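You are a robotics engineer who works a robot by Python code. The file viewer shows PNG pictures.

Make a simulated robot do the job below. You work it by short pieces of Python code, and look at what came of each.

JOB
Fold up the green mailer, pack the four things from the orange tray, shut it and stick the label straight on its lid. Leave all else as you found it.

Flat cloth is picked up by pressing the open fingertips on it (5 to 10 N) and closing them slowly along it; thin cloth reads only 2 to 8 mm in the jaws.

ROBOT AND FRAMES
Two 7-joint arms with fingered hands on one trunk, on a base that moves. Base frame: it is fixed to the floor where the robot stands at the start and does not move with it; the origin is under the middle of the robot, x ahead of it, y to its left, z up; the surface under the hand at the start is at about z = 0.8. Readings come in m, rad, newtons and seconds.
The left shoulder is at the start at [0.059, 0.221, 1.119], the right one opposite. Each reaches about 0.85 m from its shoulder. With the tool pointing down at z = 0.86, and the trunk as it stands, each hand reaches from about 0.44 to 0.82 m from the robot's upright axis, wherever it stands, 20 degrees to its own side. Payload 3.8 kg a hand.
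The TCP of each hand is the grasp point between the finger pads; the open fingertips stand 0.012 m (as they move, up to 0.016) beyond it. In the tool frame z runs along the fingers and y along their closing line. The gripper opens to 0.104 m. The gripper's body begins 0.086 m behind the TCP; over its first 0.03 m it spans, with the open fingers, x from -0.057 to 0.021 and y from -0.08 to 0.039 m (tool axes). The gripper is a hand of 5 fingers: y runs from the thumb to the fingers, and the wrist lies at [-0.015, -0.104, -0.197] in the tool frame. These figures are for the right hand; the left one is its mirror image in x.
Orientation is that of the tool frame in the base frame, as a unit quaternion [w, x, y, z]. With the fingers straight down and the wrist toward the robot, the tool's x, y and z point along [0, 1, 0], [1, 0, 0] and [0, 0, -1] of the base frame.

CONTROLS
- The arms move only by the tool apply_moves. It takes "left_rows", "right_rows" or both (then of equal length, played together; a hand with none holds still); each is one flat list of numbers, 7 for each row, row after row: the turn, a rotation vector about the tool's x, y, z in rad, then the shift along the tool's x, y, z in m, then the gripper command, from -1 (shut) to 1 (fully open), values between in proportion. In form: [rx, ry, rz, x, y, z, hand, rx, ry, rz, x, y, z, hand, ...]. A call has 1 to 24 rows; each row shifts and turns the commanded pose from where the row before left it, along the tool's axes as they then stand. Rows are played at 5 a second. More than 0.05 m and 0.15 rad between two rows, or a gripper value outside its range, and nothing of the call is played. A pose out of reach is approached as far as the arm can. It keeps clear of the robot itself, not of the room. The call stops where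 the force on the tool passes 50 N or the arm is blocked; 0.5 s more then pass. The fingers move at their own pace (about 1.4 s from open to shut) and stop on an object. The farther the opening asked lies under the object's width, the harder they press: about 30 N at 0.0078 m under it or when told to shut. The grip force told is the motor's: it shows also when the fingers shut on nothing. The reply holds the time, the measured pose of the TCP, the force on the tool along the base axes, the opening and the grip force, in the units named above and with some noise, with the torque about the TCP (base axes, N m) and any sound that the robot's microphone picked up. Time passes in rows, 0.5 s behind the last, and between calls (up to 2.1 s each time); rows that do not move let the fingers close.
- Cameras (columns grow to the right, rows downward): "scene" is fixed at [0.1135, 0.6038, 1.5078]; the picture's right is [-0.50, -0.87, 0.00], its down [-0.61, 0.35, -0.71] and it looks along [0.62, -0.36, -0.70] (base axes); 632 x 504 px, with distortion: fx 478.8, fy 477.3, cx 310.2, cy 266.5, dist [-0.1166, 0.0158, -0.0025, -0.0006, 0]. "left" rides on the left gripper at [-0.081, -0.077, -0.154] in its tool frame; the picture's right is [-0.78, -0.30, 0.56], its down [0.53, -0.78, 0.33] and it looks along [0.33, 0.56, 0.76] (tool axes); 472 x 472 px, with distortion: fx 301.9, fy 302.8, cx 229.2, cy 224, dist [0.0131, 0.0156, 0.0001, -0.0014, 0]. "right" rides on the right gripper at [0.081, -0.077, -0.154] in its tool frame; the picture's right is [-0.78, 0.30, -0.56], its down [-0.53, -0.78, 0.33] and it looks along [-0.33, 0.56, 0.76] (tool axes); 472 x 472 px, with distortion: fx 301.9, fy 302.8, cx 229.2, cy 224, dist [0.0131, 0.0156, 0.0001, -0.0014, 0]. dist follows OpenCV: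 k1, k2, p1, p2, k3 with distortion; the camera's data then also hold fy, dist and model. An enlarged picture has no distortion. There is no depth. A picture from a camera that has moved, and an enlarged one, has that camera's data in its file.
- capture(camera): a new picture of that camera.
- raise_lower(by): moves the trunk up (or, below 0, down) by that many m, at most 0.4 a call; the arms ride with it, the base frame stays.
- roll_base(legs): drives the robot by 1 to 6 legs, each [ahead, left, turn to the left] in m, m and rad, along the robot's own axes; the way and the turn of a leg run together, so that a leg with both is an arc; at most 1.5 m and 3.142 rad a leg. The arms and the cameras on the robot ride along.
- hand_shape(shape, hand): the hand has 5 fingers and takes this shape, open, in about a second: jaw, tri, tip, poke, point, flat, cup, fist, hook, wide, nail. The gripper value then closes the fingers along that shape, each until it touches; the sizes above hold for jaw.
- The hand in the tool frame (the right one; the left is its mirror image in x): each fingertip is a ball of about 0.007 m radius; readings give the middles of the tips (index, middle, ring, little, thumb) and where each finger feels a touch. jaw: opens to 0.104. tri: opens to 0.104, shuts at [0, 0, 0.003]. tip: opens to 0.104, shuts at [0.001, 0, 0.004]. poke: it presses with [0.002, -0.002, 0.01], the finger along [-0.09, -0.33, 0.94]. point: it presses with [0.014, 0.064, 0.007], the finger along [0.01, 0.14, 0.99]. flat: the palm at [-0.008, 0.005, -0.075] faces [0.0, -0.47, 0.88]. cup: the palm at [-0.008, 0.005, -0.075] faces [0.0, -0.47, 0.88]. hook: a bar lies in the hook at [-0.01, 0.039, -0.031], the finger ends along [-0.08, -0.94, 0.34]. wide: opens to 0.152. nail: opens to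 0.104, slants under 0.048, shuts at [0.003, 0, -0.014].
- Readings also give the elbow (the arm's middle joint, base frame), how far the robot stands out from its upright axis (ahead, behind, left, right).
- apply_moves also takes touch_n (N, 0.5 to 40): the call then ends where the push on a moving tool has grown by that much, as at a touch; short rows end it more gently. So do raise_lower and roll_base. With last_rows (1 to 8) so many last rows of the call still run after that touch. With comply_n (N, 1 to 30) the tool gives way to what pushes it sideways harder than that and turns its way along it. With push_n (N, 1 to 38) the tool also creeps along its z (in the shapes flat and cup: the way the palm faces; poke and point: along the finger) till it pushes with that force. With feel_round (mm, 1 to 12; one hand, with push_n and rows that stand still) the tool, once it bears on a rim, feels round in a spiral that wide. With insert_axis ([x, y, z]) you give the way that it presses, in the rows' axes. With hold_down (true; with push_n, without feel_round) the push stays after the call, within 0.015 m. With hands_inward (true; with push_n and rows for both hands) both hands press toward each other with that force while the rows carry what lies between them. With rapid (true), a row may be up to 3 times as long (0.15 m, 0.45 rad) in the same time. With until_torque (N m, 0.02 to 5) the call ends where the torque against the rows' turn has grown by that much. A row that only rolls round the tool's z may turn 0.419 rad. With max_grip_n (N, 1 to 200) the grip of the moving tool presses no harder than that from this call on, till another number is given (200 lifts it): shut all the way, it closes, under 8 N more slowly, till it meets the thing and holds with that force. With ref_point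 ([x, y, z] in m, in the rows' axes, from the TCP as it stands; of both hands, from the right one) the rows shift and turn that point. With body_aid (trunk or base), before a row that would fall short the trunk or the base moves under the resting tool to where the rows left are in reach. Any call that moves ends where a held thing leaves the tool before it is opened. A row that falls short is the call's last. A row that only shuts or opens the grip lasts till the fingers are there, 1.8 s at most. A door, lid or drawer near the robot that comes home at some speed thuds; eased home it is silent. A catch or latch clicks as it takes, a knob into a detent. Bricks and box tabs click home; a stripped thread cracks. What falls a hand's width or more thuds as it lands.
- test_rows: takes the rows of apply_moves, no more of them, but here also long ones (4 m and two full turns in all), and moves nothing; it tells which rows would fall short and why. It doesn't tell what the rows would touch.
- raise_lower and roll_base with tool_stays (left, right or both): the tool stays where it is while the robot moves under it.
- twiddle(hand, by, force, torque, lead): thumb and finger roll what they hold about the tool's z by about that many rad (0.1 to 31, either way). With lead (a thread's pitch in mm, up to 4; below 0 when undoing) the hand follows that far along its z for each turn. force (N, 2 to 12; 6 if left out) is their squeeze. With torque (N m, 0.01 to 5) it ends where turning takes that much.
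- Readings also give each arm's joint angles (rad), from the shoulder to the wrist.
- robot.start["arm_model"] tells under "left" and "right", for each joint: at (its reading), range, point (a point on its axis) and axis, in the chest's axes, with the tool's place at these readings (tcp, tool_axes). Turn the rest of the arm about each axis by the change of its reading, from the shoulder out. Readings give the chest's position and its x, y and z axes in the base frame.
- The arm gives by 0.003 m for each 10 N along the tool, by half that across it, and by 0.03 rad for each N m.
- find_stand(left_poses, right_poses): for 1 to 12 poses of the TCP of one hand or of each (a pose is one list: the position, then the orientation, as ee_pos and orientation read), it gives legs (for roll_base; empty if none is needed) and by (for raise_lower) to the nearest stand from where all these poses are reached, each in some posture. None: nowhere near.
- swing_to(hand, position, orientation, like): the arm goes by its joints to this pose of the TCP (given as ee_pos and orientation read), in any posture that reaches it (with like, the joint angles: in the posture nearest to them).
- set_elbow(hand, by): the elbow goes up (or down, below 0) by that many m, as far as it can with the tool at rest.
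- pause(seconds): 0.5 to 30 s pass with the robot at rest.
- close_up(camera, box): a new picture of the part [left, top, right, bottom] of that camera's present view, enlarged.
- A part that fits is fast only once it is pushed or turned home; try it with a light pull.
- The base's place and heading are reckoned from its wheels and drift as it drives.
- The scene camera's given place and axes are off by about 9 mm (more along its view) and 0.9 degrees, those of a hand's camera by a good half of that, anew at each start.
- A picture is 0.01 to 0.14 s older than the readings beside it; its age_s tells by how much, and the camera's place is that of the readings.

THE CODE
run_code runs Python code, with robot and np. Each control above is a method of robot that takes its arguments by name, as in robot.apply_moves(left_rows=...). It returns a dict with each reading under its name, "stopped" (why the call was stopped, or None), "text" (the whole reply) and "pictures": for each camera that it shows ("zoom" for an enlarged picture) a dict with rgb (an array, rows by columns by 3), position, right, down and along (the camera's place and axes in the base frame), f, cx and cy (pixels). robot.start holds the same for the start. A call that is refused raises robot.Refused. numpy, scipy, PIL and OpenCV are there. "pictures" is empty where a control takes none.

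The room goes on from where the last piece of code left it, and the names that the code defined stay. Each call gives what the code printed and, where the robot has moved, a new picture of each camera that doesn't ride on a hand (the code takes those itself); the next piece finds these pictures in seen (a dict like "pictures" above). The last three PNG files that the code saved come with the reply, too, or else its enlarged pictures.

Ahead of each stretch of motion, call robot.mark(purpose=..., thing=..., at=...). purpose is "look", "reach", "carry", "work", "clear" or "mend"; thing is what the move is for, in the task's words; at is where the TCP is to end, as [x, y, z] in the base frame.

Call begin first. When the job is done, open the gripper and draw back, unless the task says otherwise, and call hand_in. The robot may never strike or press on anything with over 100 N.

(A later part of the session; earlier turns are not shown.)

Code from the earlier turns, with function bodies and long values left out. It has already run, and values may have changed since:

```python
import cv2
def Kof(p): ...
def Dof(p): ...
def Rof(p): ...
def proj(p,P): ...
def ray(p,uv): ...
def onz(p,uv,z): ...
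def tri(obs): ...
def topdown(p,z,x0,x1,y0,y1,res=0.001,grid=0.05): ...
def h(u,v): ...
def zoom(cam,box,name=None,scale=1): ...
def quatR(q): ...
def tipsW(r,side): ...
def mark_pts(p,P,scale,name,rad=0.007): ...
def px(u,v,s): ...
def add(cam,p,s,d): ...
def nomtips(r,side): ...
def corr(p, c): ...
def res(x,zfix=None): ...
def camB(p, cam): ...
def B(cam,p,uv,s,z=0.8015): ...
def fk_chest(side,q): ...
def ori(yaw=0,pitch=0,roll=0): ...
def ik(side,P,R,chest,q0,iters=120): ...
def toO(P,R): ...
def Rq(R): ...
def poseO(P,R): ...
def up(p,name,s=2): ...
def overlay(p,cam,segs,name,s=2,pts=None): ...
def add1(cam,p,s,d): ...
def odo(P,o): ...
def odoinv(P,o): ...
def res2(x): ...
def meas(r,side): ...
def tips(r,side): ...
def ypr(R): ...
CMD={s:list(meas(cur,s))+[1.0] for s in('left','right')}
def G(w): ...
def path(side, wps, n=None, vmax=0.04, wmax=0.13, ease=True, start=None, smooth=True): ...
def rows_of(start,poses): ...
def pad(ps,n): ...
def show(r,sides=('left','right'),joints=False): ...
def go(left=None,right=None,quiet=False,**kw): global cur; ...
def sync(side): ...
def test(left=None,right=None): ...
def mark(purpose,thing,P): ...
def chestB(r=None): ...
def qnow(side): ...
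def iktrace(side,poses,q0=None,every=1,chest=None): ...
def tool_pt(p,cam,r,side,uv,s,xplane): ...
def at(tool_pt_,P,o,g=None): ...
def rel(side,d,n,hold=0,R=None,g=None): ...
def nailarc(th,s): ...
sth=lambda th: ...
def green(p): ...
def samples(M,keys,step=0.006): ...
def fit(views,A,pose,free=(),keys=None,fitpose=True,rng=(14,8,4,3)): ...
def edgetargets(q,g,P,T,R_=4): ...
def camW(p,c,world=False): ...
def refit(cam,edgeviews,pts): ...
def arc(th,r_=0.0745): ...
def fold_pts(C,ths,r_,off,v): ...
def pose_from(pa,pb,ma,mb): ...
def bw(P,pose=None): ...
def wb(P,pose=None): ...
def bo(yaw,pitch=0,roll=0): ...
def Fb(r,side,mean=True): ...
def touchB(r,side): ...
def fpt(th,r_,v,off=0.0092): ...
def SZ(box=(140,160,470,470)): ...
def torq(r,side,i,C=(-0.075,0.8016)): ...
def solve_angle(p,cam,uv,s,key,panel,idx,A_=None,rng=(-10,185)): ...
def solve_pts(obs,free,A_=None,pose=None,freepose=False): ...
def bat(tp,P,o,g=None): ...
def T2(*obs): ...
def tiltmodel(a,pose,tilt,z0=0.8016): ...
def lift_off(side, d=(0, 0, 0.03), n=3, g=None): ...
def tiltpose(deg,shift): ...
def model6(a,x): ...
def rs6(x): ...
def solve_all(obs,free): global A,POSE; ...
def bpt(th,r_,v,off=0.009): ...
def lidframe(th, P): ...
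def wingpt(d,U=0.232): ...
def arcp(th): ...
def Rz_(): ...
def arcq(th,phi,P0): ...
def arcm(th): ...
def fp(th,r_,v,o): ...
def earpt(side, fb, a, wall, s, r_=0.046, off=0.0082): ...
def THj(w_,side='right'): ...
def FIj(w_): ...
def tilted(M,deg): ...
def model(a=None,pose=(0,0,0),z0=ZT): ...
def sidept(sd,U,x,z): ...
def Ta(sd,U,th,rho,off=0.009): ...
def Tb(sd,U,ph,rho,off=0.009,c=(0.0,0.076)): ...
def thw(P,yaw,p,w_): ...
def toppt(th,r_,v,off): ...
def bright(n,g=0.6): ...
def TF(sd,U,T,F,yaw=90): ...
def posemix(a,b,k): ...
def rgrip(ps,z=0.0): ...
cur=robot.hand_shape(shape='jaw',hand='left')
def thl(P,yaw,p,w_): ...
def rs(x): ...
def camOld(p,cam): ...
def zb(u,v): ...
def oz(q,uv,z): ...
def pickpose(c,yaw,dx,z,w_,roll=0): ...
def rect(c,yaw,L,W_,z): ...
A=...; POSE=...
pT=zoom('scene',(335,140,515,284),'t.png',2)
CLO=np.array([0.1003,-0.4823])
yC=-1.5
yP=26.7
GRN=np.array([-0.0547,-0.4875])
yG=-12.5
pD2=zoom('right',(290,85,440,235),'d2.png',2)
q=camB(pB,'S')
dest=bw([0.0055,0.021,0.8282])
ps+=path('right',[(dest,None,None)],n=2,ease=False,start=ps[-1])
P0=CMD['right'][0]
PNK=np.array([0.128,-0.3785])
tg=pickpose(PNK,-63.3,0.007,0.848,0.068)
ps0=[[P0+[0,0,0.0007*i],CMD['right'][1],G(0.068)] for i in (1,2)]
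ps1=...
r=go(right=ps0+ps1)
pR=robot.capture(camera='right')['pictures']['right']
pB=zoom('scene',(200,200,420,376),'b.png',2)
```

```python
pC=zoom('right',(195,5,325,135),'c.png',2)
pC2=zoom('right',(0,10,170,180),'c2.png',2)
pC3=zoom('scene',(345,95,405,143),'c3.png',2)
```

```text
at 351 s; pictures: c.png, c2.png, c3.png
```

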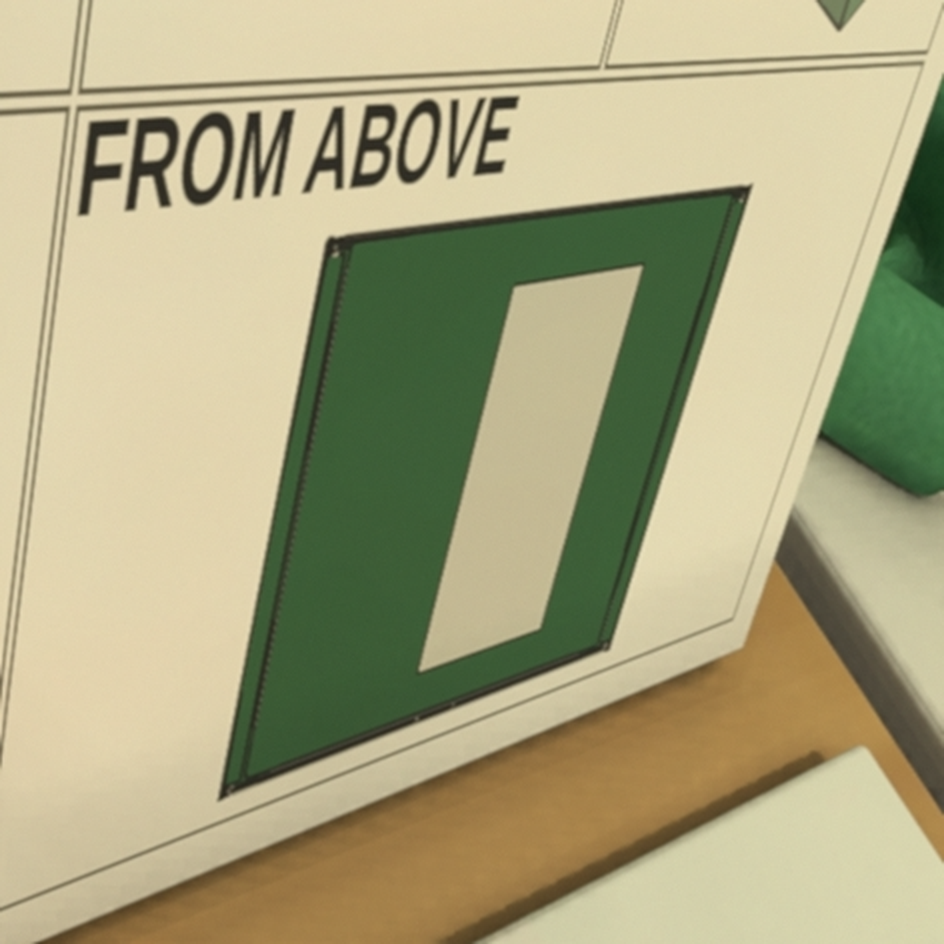

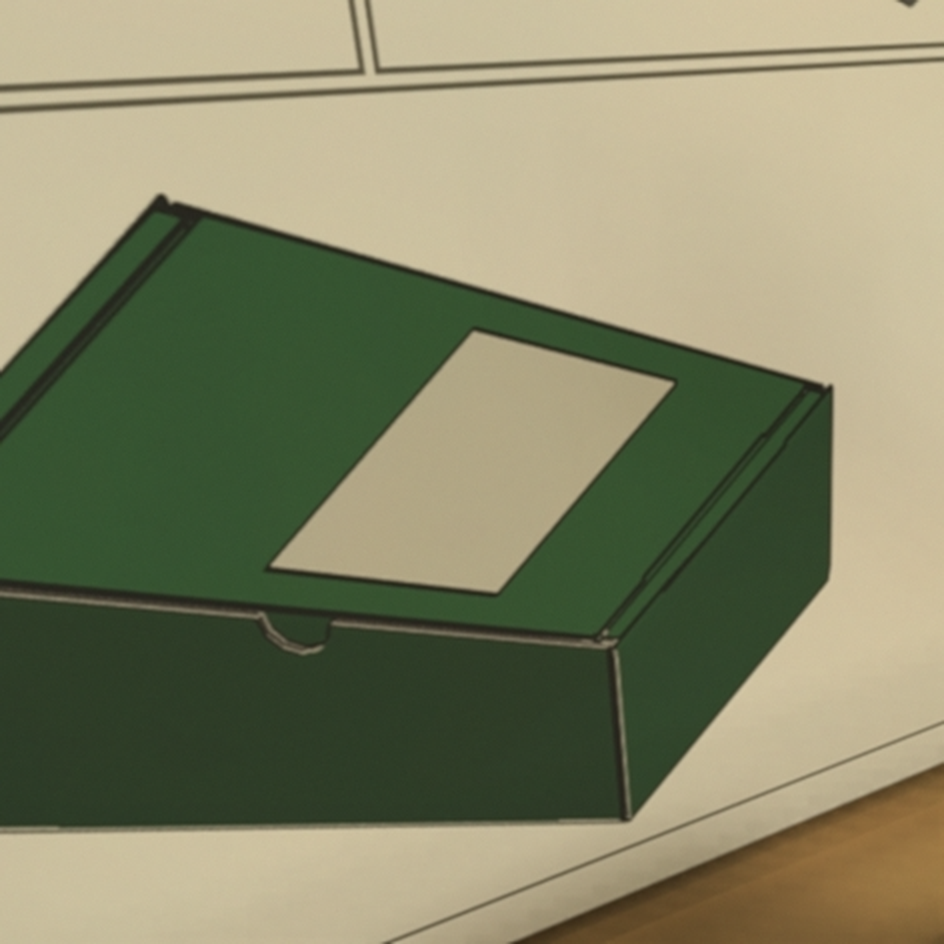

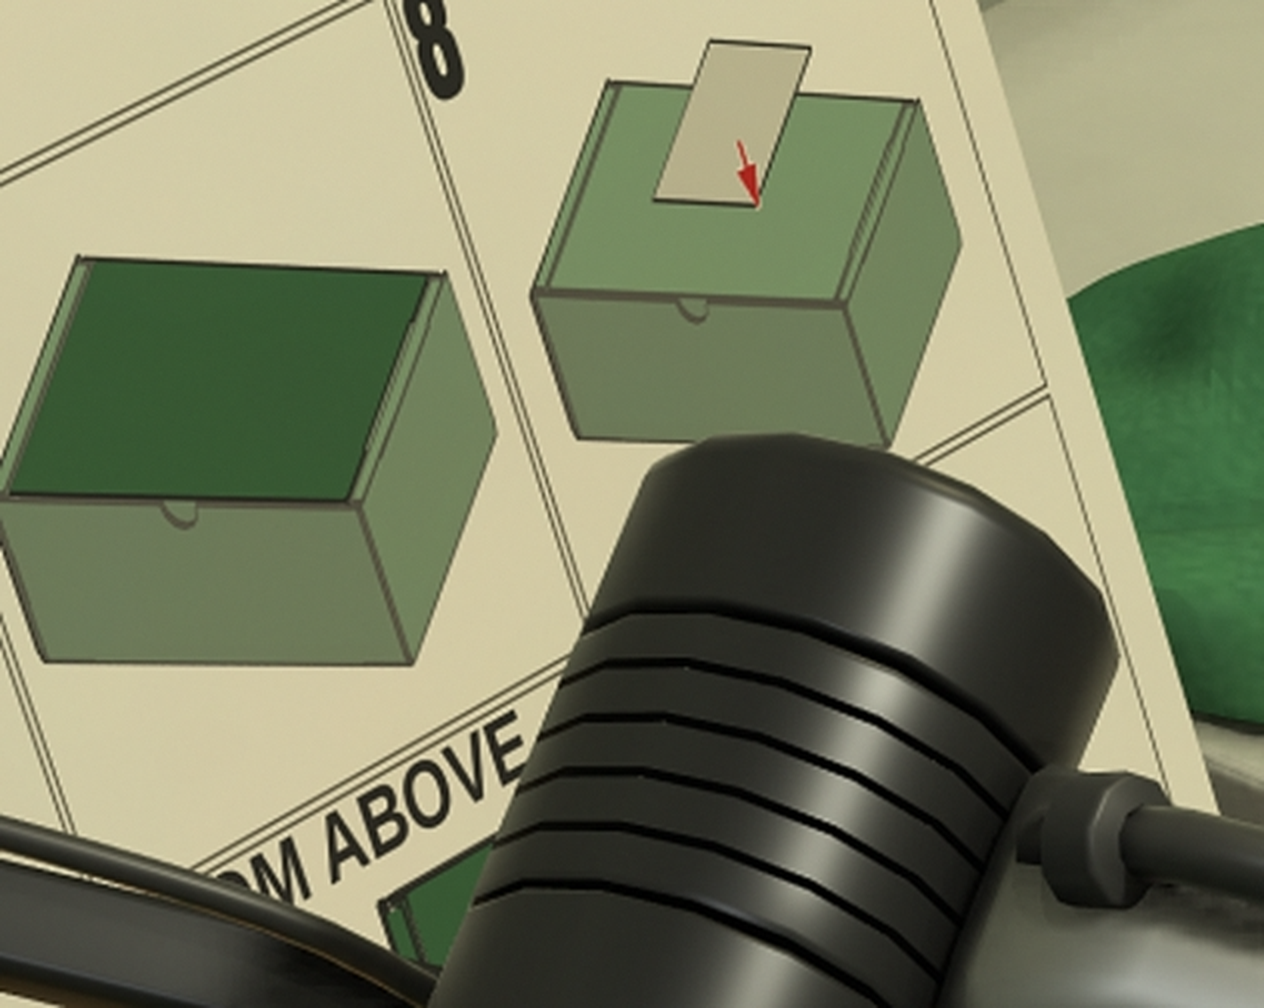

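```python
M0=model(A,(0,0,0),0.8015);vo=abs(M0['sR'][:,1]).max()*1000+1.3;print('outer half width',vo)
H=cv2.getPerspectiveTransform(np.float32([(329,238),(751,186),(608,649),(220,799)]),np.float32([(77,vo),(77,-vo),(-77,-vo),(-77,vo)]))
LC=cv2.perspectiveTransform(np.float32([[(514,286),(643,264),(541,628),(419,672),(416,718),(453,705)]]),H)[0];print(np.round(LC,1),LC[:4].mean(0))
tg=pickpose(PNK,-63.3,0.008,0.8255,0.068)
ps=path('right',[tg],n=4);ps+=[[ps[-1][0],ps[-1][1],-1.0]]
r=go(right=ps,max_grip_n=15)
print(cur['right_fingertips'])
pR=robot.capture(camera='right')['pictures']['right'];overlay(pR,'R',[rect(PNK,yP,0.082,0.053,0.825)],'r.png',2)
```

```text
outer half width 117.60000000000001
[[ 57.9  18.3]
 [ 58.2 -58. ]
 [-57.9 -59.3]
 [-58.   17.4]
 [-75.   11.8]
 [-75.4 -11.1]] [  0.06146908 -20.376474  ]
t 353.1 stopped: None
right P [ 134.1 -374.9  825.8] ypr [-63.1   0.1   0.3] dP [-1.  -0.   0.3] F [-0.2  0.4  0.5] w 0.0497 gf 15.6 
  | right_touch: [[0.0069, 0.0275, 0.004], [-0.0106, 0.026, 0.0044], [-0.0272, 0.025, 0.0019], -, [-0.0001, -0.0293, 0.0032]]
  | right joints allow a turn about the tool's z of: [0.698, -2.094]
[[0.006, 0.0313, 0.0039], [-0.0112, 0.0305, 0.0043], [-0.0275, 0.0317, 0.0], [-0.0433, 0.0293, -0.0119], [0.0008, -0.034, 0.0033]]
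at 353 s; pictures: scene, r.png
```

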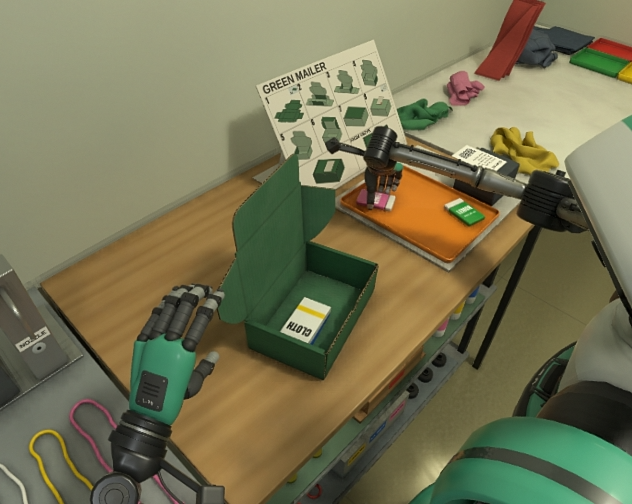

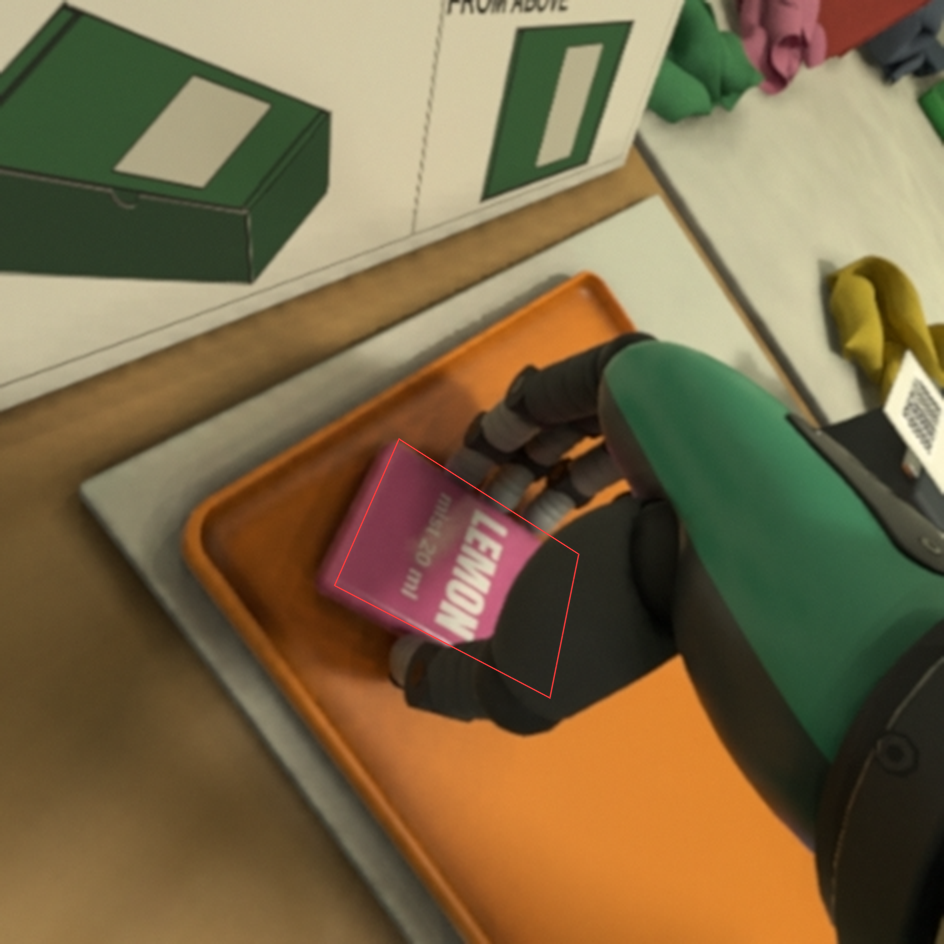

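```python
P0=CMD['right'][0];dest=bw([0.005,0.041,0.8388])
ps=path('right',[(P0+[-0.004,0.002,0.032],ori(-62),None),([0.04,-0.315,0.906],ori(-42),None),(bw([-0.062,-0.145,0.912]),ori(-8),None),(bw([-0.012,-0.005,0.912]),bo(-3),None),(bw([0.005,0.041,0.888]),bo(0),None),(dest+[0,0,0.01],None,None)],vmax=0.04)
ps+=path('right',[(dest,None,None)],n=2,ease=False,start=ps[-1])
print(len(ps))
mark('carry','pink LEMON spray into the mailer',dest)
r=go(right=ps)
pR=robot.capture(camera='right')['pictures']['right'];overlay(pR,'R',model(A,POSE,0.8015).values(),'r.png',2)
```

```text
19
t 357.3 stopped: None
right P [-16.8  18.5 841. ] ypr [17.9  0.5 -0.1] dP [-2.2 -0.4  2.2] F [-0.2  0.7  5.2] w 0.0477 gf 14.6 
  | right_touch: [[0.0056, 0.0266, 0.0039], [-0.012, 0.0256, 0.0043], [-0.0272, 0.0255, 0.0008], -, [-0.0001, -0.0288, 0.0032]]
  | right joints allow a turn about the tool's z of: [2.269, -3.316]
at 357 s; pictures: scene, r.png
```

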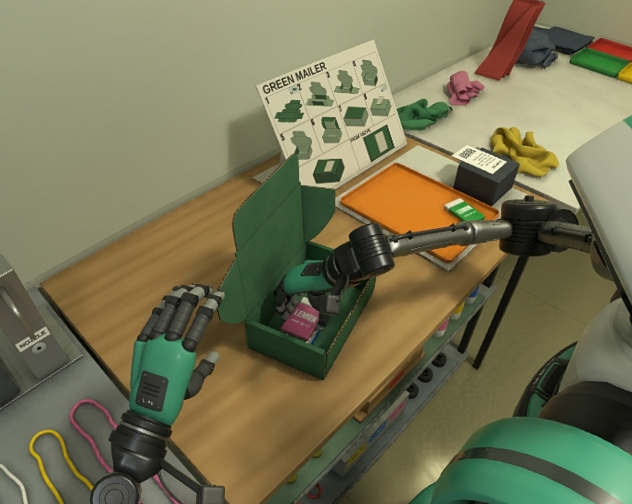

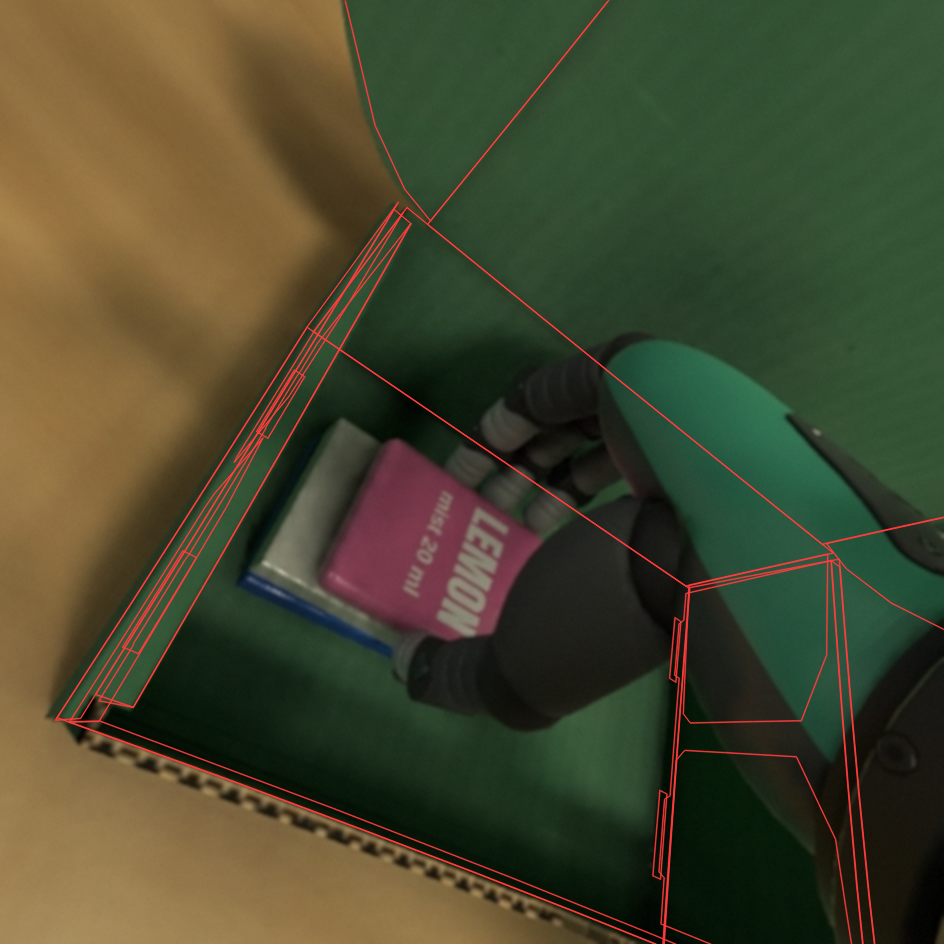

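```python
P0=CMD['right'][0]
tg=pickpose(GRN+[0,0.0005],77.5,0.017,0.848,0.066)
ps0=[[P0+[0,0,0.0012*i],CMD['right'][1],G(0.067)] for i in (1,2)]
ps1=path('right',[(bw([0.002,0.04,0.878]),None,None),(bw([-0.016,-0.012,0.905]),bo(5),None),(bw([-0.068,-0.145,0.908]),ori(42),None),([-0.055,-0.37,0.90],ori(68),None),(tg[0]+[0.001,0.012,0.022],ori(77),tg[2]),tg],vmax=0.04,start=ps0[-1])
iktrace('right',ps1,every=5)
mark('reach','green LEMON spray from the orange tray',tg[0]-[0,0,0.022])
r=go(right=ps0+ps1)
pR=robot.capture(camera='right')['pictures']['right'];overlay(pR,'R',[rect(GRN,yG,0.082,0.053,0.825)],'r.png',2)
print(np.round(tips(r,'right')*1000,1))
pB=zoom('scene',(200,200,420,376),'b.png',2)
```

```text
0 [-0.016  0.019  0.858] [18. -0.  0.] e0.000 [ 1.33  0.5  -1.32  1.88  0.69 -1.37  1.02] elb [-0.22 -0.34  1.02] wr [-0.11 -0.03  1.06] d0.414
5 [-0.023 -0.13   0.908] [35. -0.  0.] e0.000 [ 1.46  1.05 -1.29  2.06  1.21 -1.06  0.43] elb [-0.31 -0.46  1.08] wr [-0.1 -0.2  1.1] d0.372
10 [-0.046 -0.313  0.904] [60. -0.  0.] e0.000 [ 1.15  1.4  -0.97  1.81  1.91 -1.11 -0.77] elb [-0.4  -0.5   1.09] wr [-0.09 -0.41  1.1 ] d0.431
15 [-0.071 -0.477  0.863] [77. -0.  0.] e0.000 [ 0.86  1.34 -0.65  1.26  2.03 -1.53 -1.53] elb [-0.4  -0.5   1.07] wr [-0.08 -0.58  1.06] d0.537
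16 [-0.071 -0.483  0.848] [77. -0.  0.] e0.000 [ 0.84  1.31 -0.64  1.22  2.01 -1.53 -1.57] elb [-0.4  -0.5   1.06] wr [-0.08 -0.59  1.05] d0.543
t 361.5 stopped: None
right P [ -73.2 -485.8  847.6] ypr [77.6 -0.1 -0.2] dP [-1.9 -2.5 -0.4] F [ 0.1  0.4 -0.4] w 0.0676 gf 0.1 
  | right joints allow a turn about the tool's z of: [1.222, -1.571]
[[ -70.  -445.1  844.2]
 [ -53.7 -448.3  843.6]
 [ -37.  -452.1  847.6]
 [ -22.9 -455.3  860. ]
 [ -82.4 -526.5  844.5]]
at 362 s; pictures: scene, r.png, b.png
```

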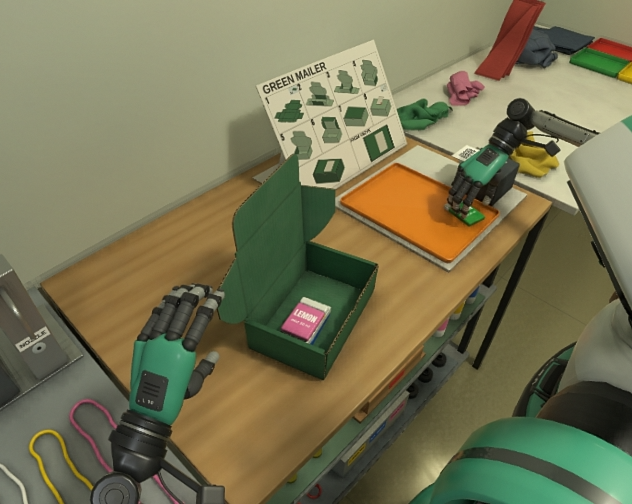

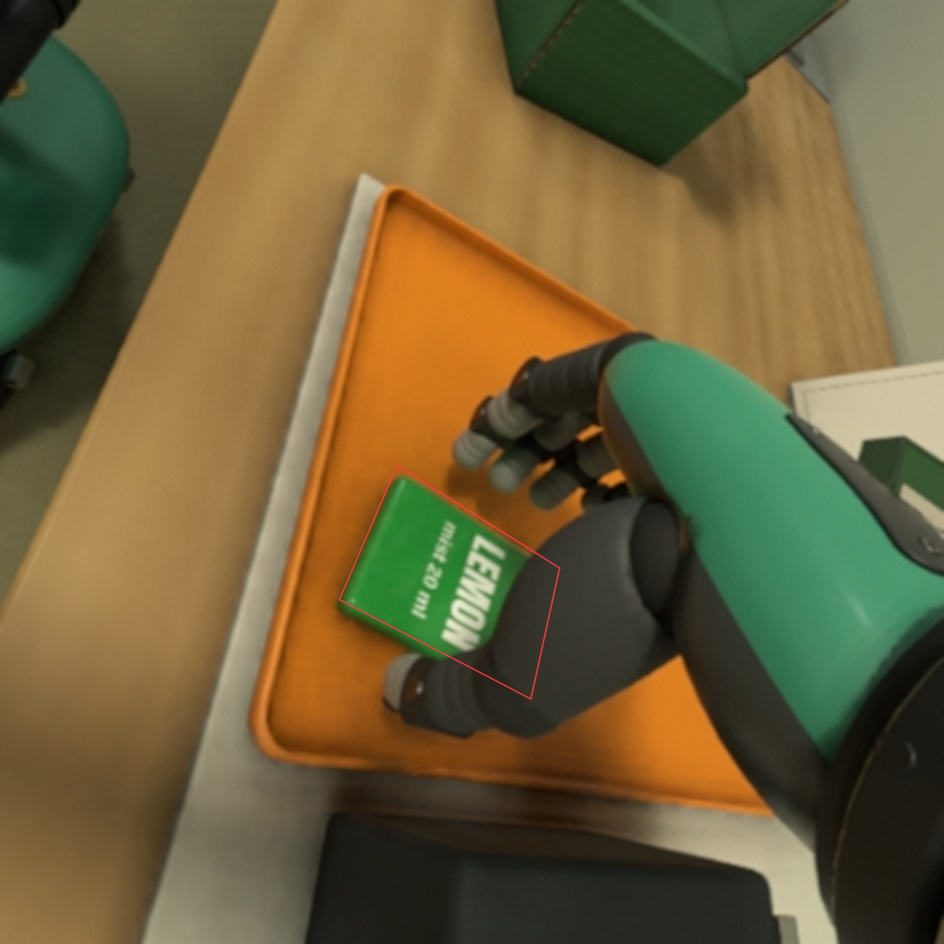

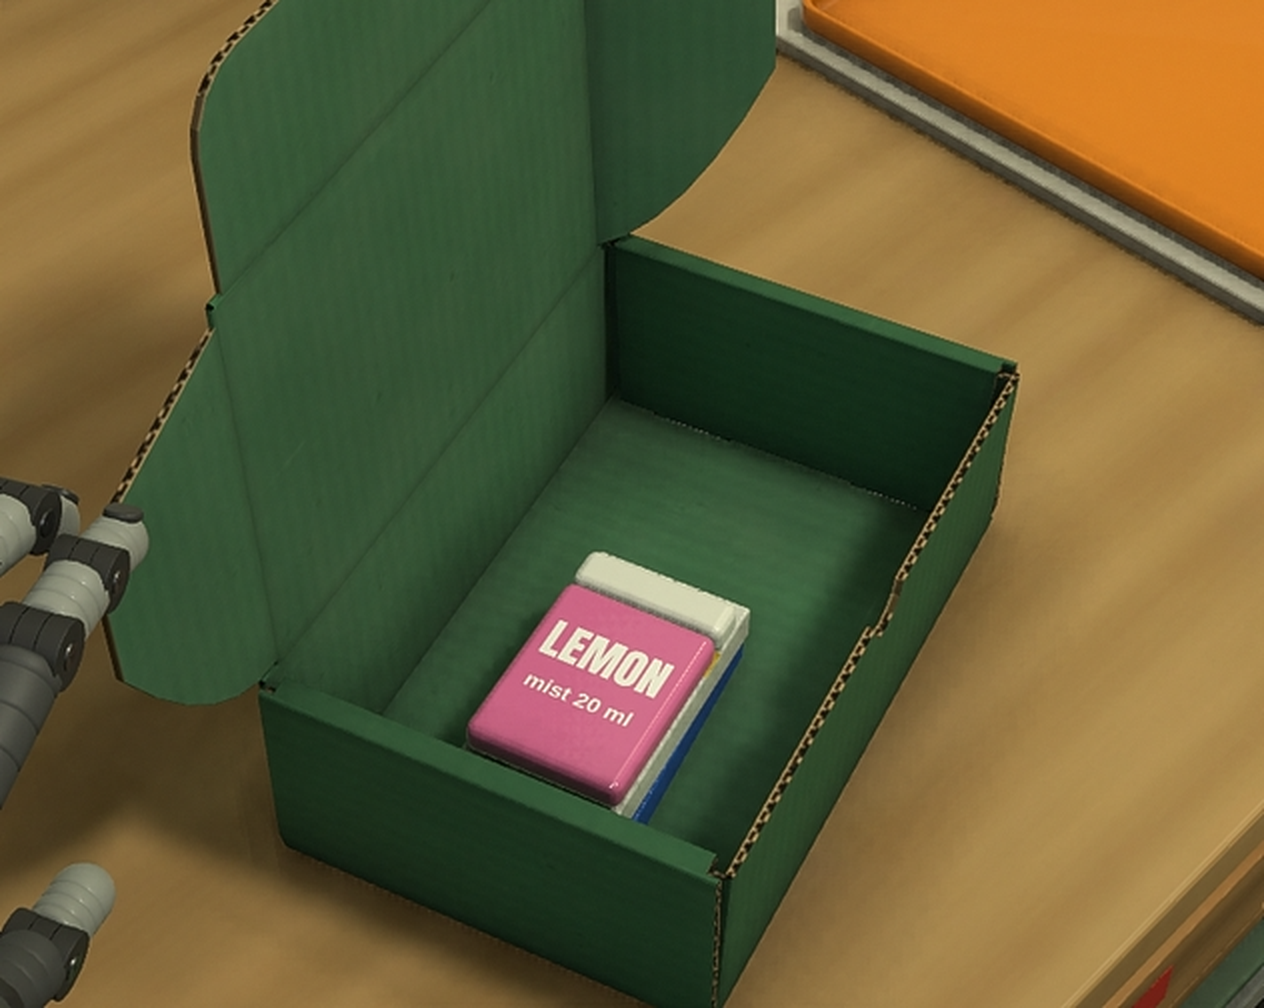

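```python
q=camB(pR,'R')
print('rim',[oz(q,px(*u,2),0.8245) for u in [(300,763),(400,773),(500,783)]])
print('green',[oz(q,px(*u,2),0.8135) for u in [(338,607),(430,660)]],[oz(q,px(*u,2),0.825) for u in [(400,474),(520,545)]])
q=camB(pB,'S');print([np.round(wb(onz(q,px(*u,2),z)[0])*1000,1) for u,z in [((596,550),0.839),((736,603),0.839),((466,748),0.829),((618,810),0.829),((749,608),0.8276)]])
```

```text
rim [array([-101.7, -550.6,  824.5]), array([ -69.4, -550.3,  824.5]), array([ -31.1, -549.9,  824.5])]
green [array([ -95.8, -504.4,  813.5]), array([ -57.7, -514.8,  813.5])] [array([ -87. , -455.7,  825. ]), array([ -29.9, -466.7,  825. ])]
[array([ 25.8,  -9.4, 839. ]), array([-25.7,  -8.8, 839. ]), array([ 29.1,  75.3, 829. ]), array([-24.6,  75.7, 829. ]), array([-26.6, -17.7, 827.6])]
at 362 s; pictures: none, as the robot has not moved
```

```python
GRN=np.array([-0.053,-0.488])
tg=pickpose(GRN,77.8,0.018,0.826,0.066)
ps=path('right',[tg],n=4);ps+=[[ps[-1][0],ps[-1][1],-1.0]]
r=go(right=ps,max_grip_n=15)
print(cur['right_fingertips']);zg=meas(r,'right')[0][2]-0.8135
pR=robot.capture(camera='right')['pictures']['right'];overlay(pR,'R',[rect(GRN,yG,0.084,0.053,0.825)],'r0.png',2)
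if 0.044<r['right_gripper_width']<0.056:
    P0=CMD['right'][0];dest=bw([0.003,-0.0445,0.8016+zg])
    ps=path('right',[(P0+[0.001,0.006,0.034],ori(77),None),([-0.056,-0.37,0.906],ori(66),None),(bw([-0.068,-0.165,0.912]),ori(40),None),(bw([-0.030,-0.062,0.912]),bo(4),None),(bw([0.001,-0.044,0.892]),bo(0),None),(bw([0.003,-0.0445,0.852]),None,None)],vmax=0.04)
    mark('carry','green LEMON spray into the mailer',dest)
    r=go(right=ps)
    pR=robot.capture(camera='right')['pictures']['right'];overlay(pR,'R',model(A,POSE,0.8015).values(),'r.png',2)
    pB=zoom('scene',(260,240,400,352),'b.png',2)
```

```text
t 364.3 stopped: None
right P [ -72.7 -484.9  826.4] ypr [77.6 -0.2 -0.3] dP [-2.1 -0.7  0.4] F [ 0.6 -0.6  0.7] w 0.0491 gf 15.1 
  | right_touch: [[0.0062, 0.0274, 0.0034], [-0.0111, 0.0255, 0.0042], [-0.028, 0.0251, 0.0007], -, [0.0008, -0.0294, 0.0032]]
  | right joints allow a turn about the tool's z of: [1.047, -1.571]
[[0.0058, 0.0305, 0.0035], [-0.0109, 0.0314, 0.0044], [-0.0279, 0.0298, 0.0], [-0.0438, 0.0413, -0.0119], [0.001, -0.0332, 0.0033]]
t 367.8 stopped: None
right P [  5.9 -63.3 851.8] ypr [18.   0.2 -0.4] dP [-3.6 -0.2 -0.2] F [-0.7  0.2  0.2] w 0.0487 gf 14.6 
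  | right_touch: [[0.0064, 0.0258, 0.0046], [-0.011, 0.0258, 0.0028], [-0.0277, 0.0248, 0.0016], -, [-0.0001, -0.0281, 0.0034]]
  | right joints allow a turn about the tool's z of: [2.443, -3.316]
at 368 s; pictures: scene, r0.png, r.png, b.png
```

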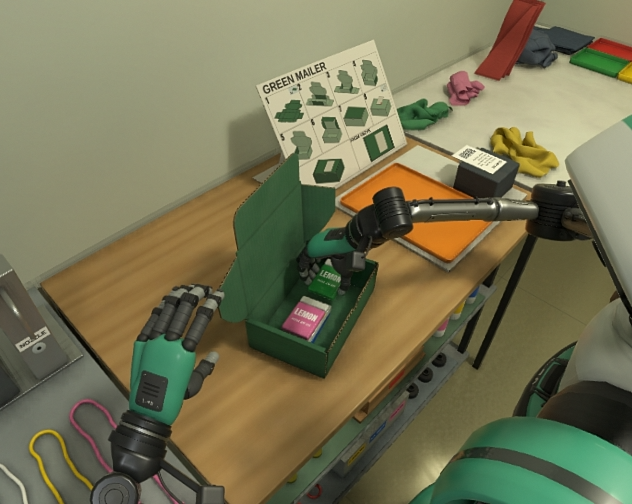

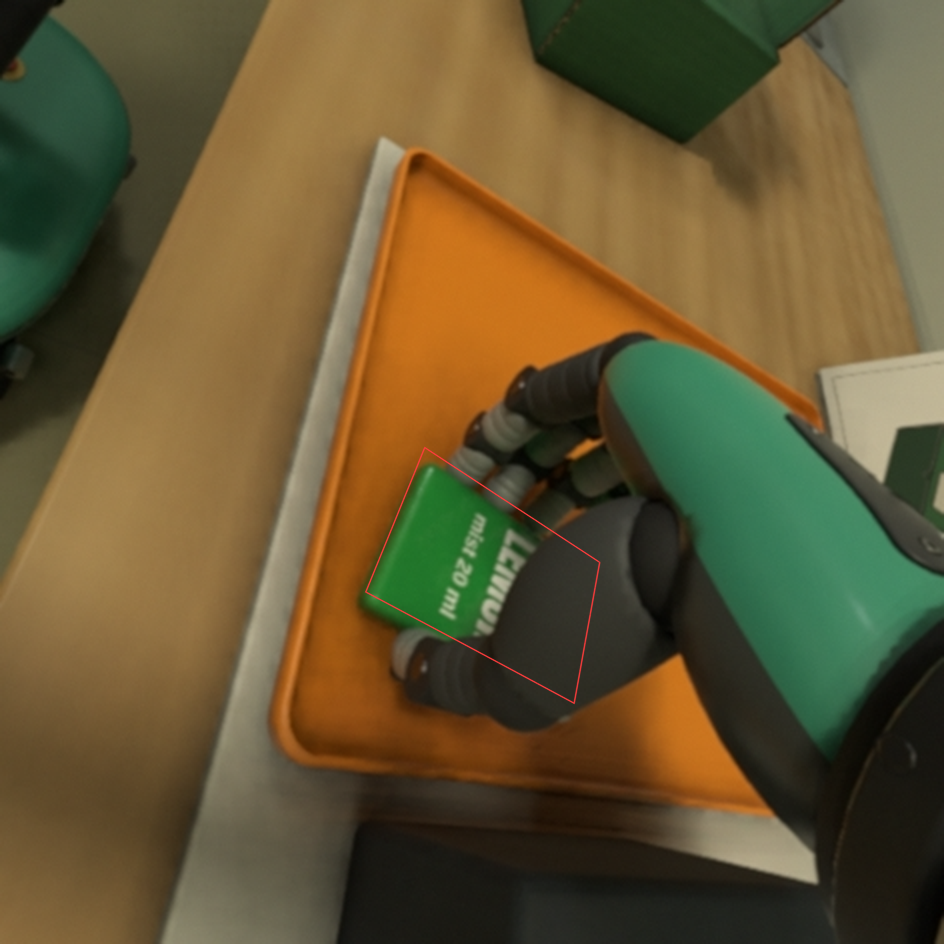

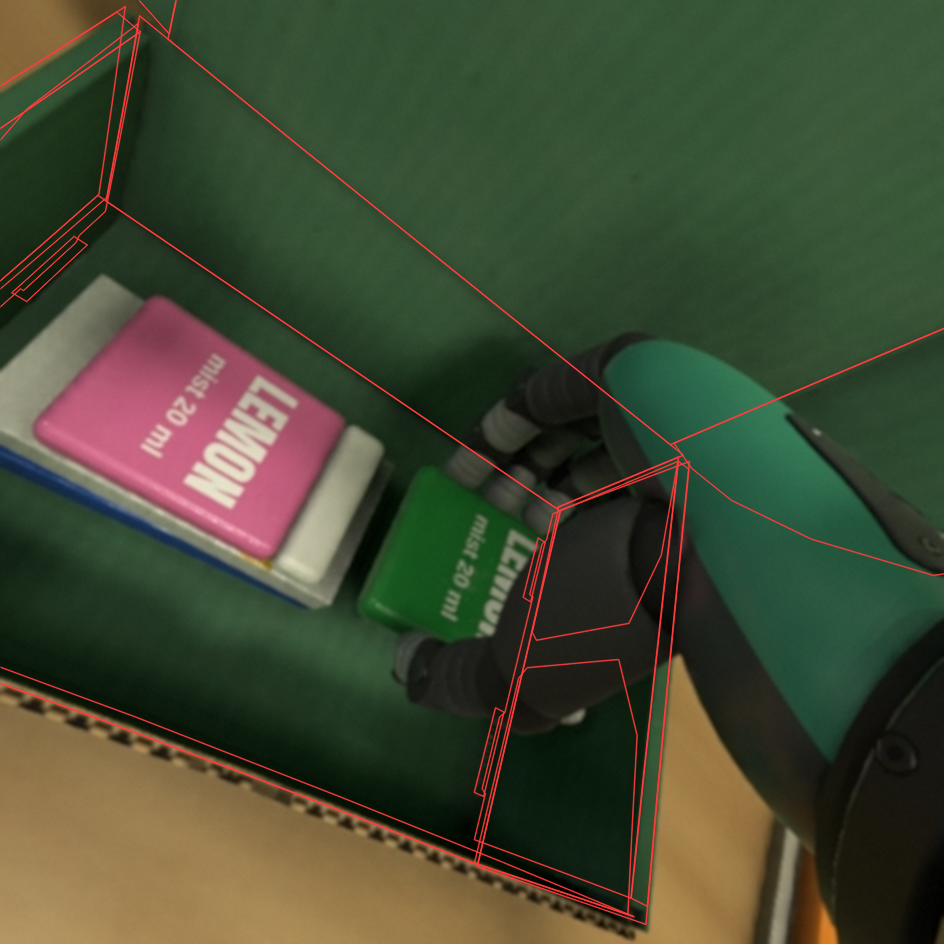

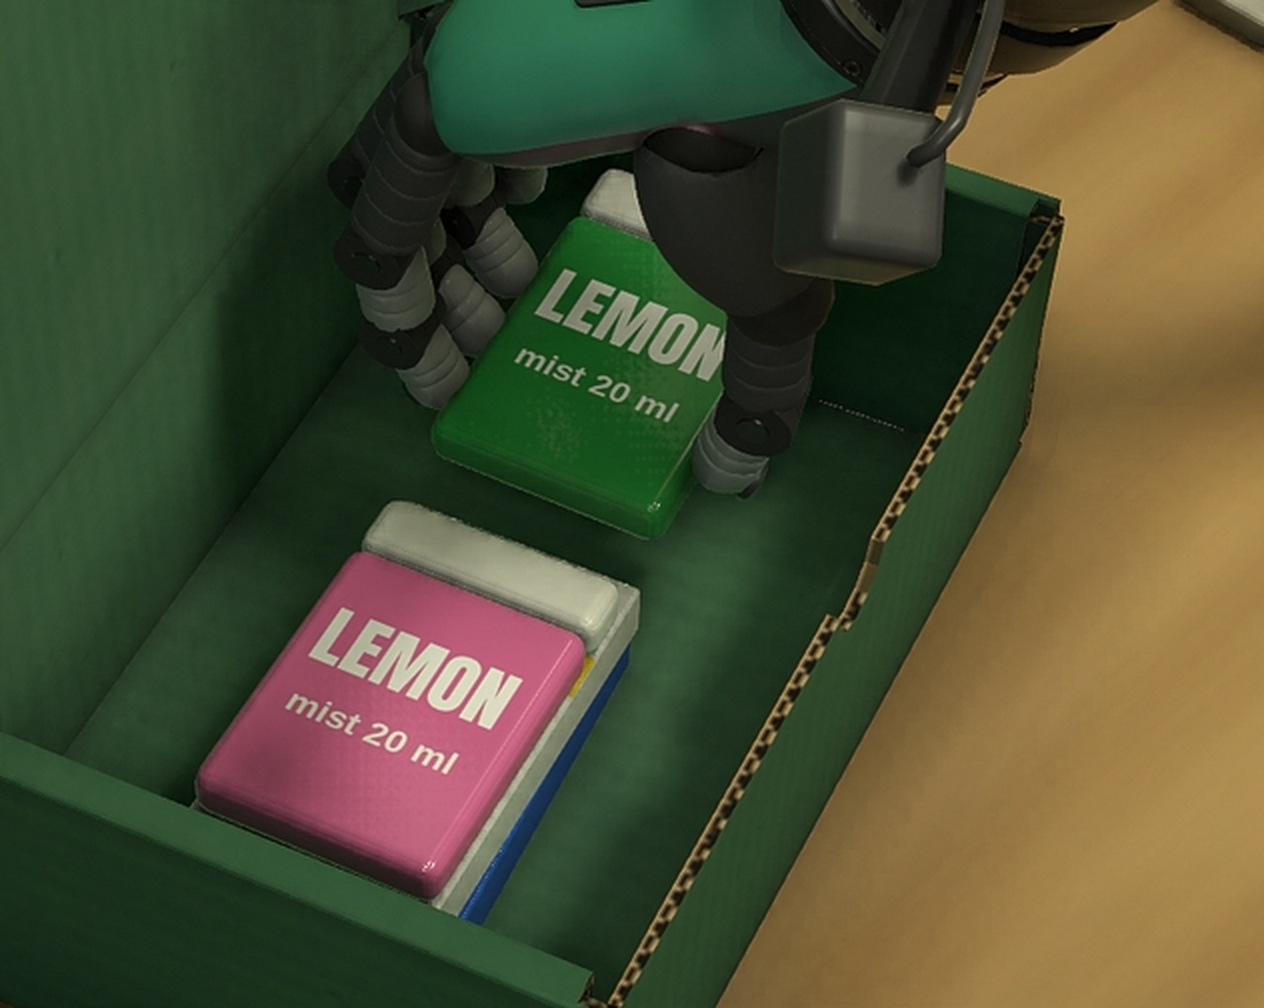

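```python
pL=robot.capture(camera='left')['pictures']['left'];pS=robot.capture(camera='scene')['pictures']['scene']
print(POSE)
A1,POSE1=fit([(pS,'S'),(pL,'L')],A,POSE,free=('wR','lid','back'),keys=['front','back','lid','tuck','wL','wR','sL','sR'])
q=camB(pB,'S');zt=meas(cur,'right')[0][2]-zg
print('TCP',np.round(wb(meas(cur,'right')[0],POSE1)*1000,1),zg)
print([np.round(wb(onz(q,px(*u,2),z)[0],POSE1)*1000,1) for u,z in [((434,455),zt+0.002),((652,540),zt+0.002),((612,169),zt+0.0125),((640,588),0.8276),((870,416),0.8016)]])
q=camB(pR,'R')
print([np.round(wb(onz(q,px(*u,2),z)[0],POSE1)*1000,1) for u,z in [((358,605),zt+0.002),((425,465),zt+0.011),((582,718),zt+0.002),((330,605),0.8276),((394,465),0.8276)]])
```

```text
(np.float64(-0.006861076483837423), np.float64(-0.021618503304550844), np.float64(17.695321310393883))
pose [ -5.8 -24.7] 17.7 {'wR': np.float64(45.6), 'lid': np.float64(-1.0), 'back': np.float64(89.6)} n [174, 32] med 0.06
TCP [-6.000e-01 -4.030e+01  8.518e+02] 0.012900000000000023
[array([ 24. , -21.3, 840.9]), array([-27.5, -19.8, 840.9]), array([  22.3, -107.8,  851.4]), array([-26.3, -17.3, 827.6]), array([ -43.5, -107.6,  801.6])]
[array([-26.2, -19.2, 840.9]), array([ 23.1, -18.9, 849.9]), array([ -24.4, -113.9,  840.9]), array([-26.1, -15.3, 827.6]), array([ 30. , -16.1, 827.6])]
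at 368 s; pictures: none, as the robot has not moved
```

```python
A,POSE=A1,POSE1
dest=bw([0.0045,0.057,0.8538])
ps=path('right',[(bw([0.003,-0.030,0.864]),bo(0),None),(bw([0.0045,0.05,0.865]),None,None),(dest+[0,0,0.005],None,None)],vmax=0.025)
ps+=path('right',[(dest,None,None)],n=2,ease=False,start=ps[-1])
mark('carry','green LEMON spray into the mailer',dest)
r=go(right=ps)
pR=robot.capture(camera='right')['pictures']['right'];overlay(pR,'R',model(A,POSE,0.8015).values(),'r.png',2)
pB=zoom('scene',(240,250,380,362),'b.png',2)
```

```text
t 370.1 stopped: None
right P [-22.1  31.6 854. ] ypr [18.   0.1 -0.4] dP [-3.3  0.7  0.2] F [ 0.6 -0.4  0.9] w 0.0487 gf 15.1 
  | right_touch: [[0.0061, 0.0264, 0.0039], [-0.0117, 0.0256, 0.0042], [-0.0276, 0.0249, 0.0009], -, [0.0003, -0.0295, 0.0027]]
  | right joints allow a turn about the tool's z of: [2.269, -2.967]
at 370 s; pictures: scene, r.png, b.png
```

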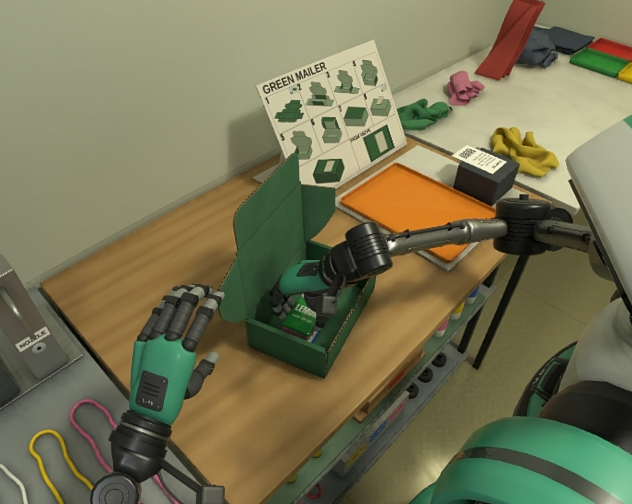

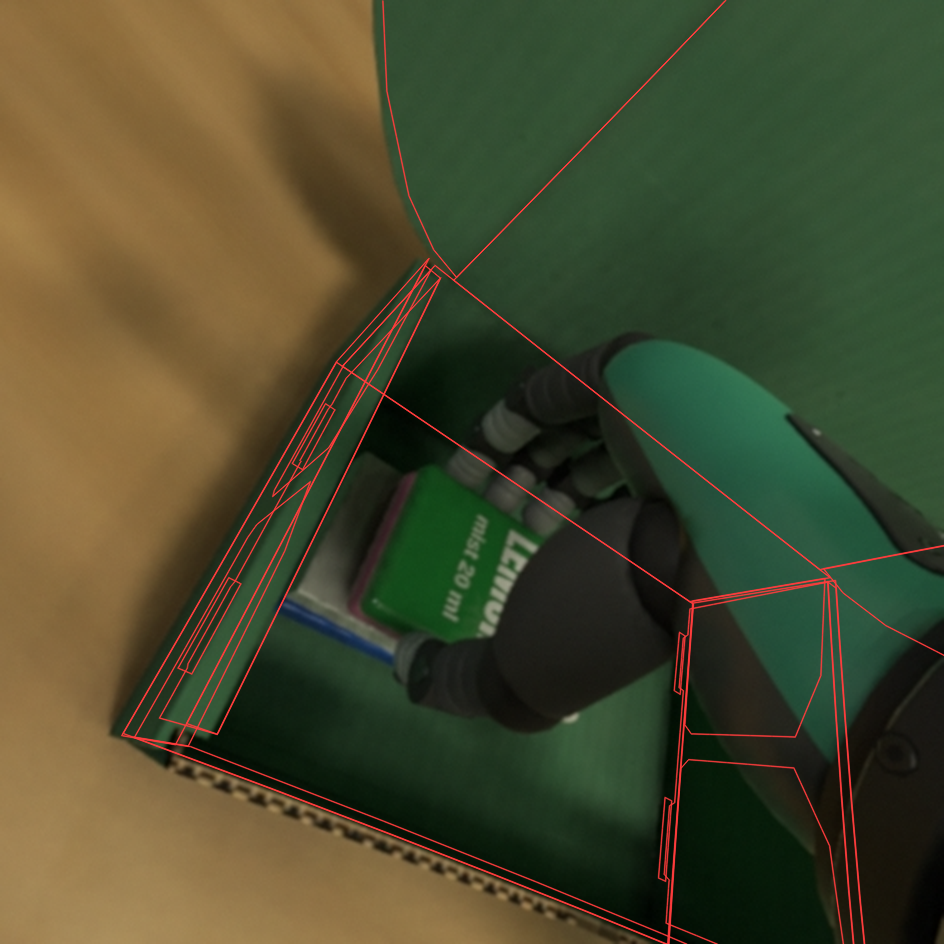

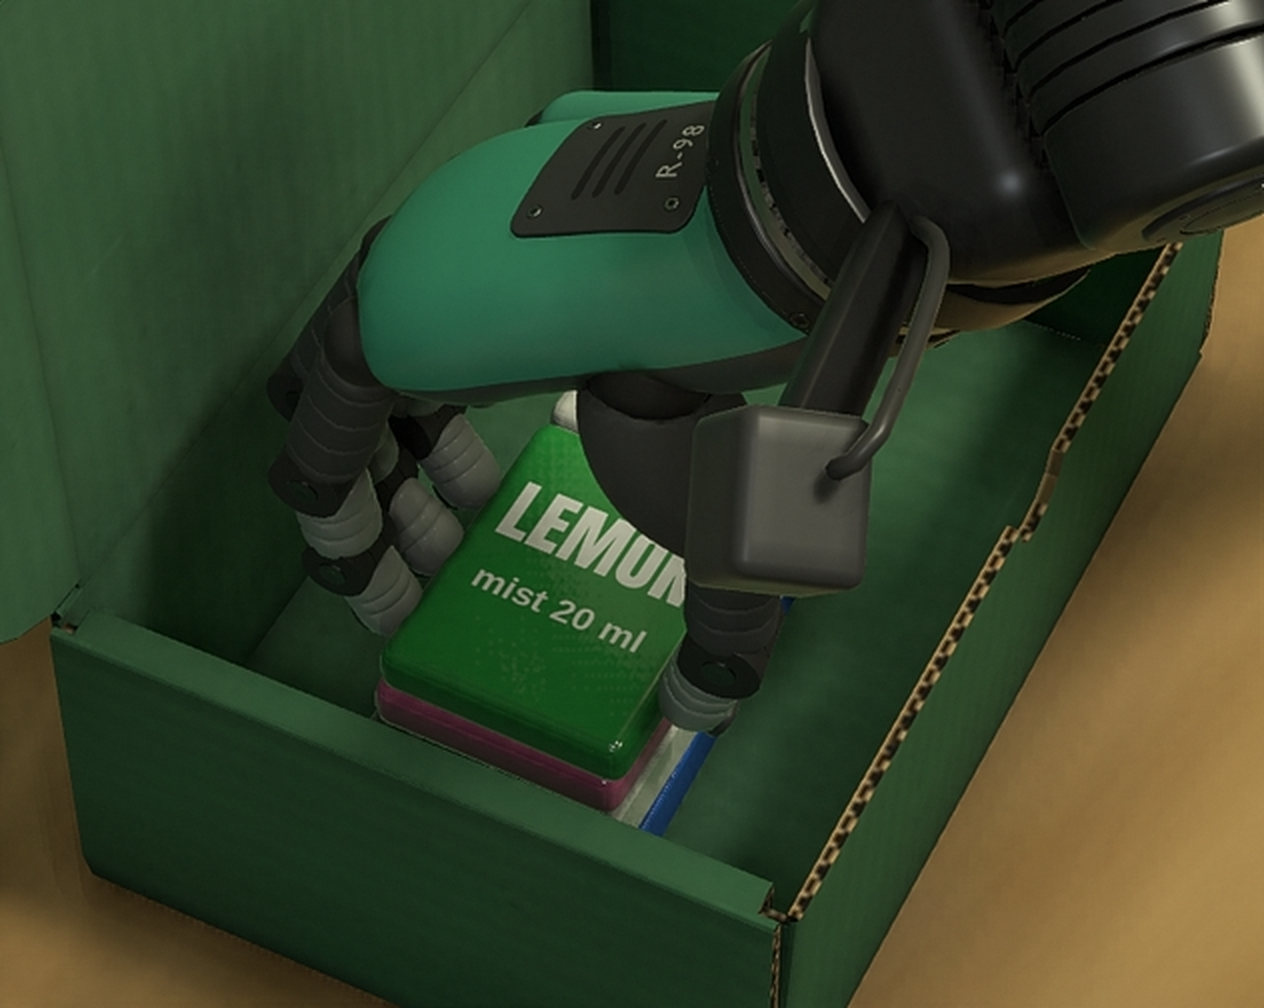

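```python
def ontool(p,cam,uv,s,side,x):
    q=camB(p,cam);d=ray(q,px(*uv,s))[0];P,R=meas(cur,side);o=(q['position']-P)@R;d=d@R
    return np.round((o+d*(x-o[0])/d[0])*1000,1)
for n,u,x in [('DIP',(335,575),0.014),('PIP',(305,492),0.016),('MCP',(345,340),0.014),('thIP',(712,673),0.010),('thenar top',(660,420),0.02),('thenar',(640,480),0.022)]: print(n,ontool(pB,'S',u,2,'right',x))
for n,u,x in [('DIP',(478,425),0.014),('PIP',(522,378),0.016),('thIP',(416,672),0.010)]: print('cam',n,ontool(pR,'R',u,2,'right',x))
pH=zoom('scene',(95,275,275,455),'h.png',2)
pHL=zoom('left',(100,140,310,400),'hl.png',2)
M0=model(dict(A,wR=0,lid=0,back=90),(0,0,0),0.8015)
print(np.round(M0['wL']*1000,1));print(np.round(M0['tuck']*1000,1));print(np.round(M0['lid']*1000,1))
print(cur['left_fingertips'],cur['left_joint angles']);print(robot.start['arm_model']['left']['range'])
```

```text
DIP [ 14.   36.5 -12.4]
PIP [ 16.   40.5 -37.4]
MCP [ 14.   30.2 -83.4]
thIP [ 10.  -42.8 -20.9]
thenar top [  20.   -36.6 -100.3]
thenar [ 22.  -33.7 -84.9]
cam DIP [ 14.   39.2 -10.4]
cam PIP [ 16.   45.6 -34.1]
cam thIP [ 10.  -43.7 -15.8]
[[  75.   105.4  878.5]
 [  75.   117.   881.5]
 [  75.   133.   891.5]
 [  75.   153.   912.5]
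 [  75.   170.6  940.3]
 [  75.   170.6  991.9]
 [  75.   105.4 1016.5]
 [  75.   105.4  878.5]]
[[  75.  -100.5 1022.5]
 [  75.  -100.  1073.5]
 [  75.   -94.  1085.5]
 [  75.   -81.  1092.5]
 [  75.    81.  1092.5]
 [  75.    94.  1085.5]
 [  75.   100.  1073.5]
 [  75.   100.5 1022.5]
 [  75.  -100.5 1022.5]]
[[  75.  -105.4  876.8]
 [  75.  -105.4 1022.5]
 [  75.   105.4 1022.5]
 [  75.   105.4  876.8]
 [  75.  -105.4  876.8]]
[[-0.0056, 0.0491, 0.0041], [0.011, 0.0499, 0.0044], [0.028, 0.05, 0.0005], [0.0426, 0.05, -0.0172], [0.0002, -0.0497, 0.0025]] [0.257, 0.391, 0.34, 1.862, 2.154, -1.227, -1.171]
[[-1.15192, 2.96706], [-0.40143, 2.56563], [-2.56563, 2.56563], [0.03491, 2.51327], [-2.86234, 2.86234], [-2.00713, 2.00713], [-3.00197, 3.00197]]
at 370 s; pictures: h.png, hl.png
```

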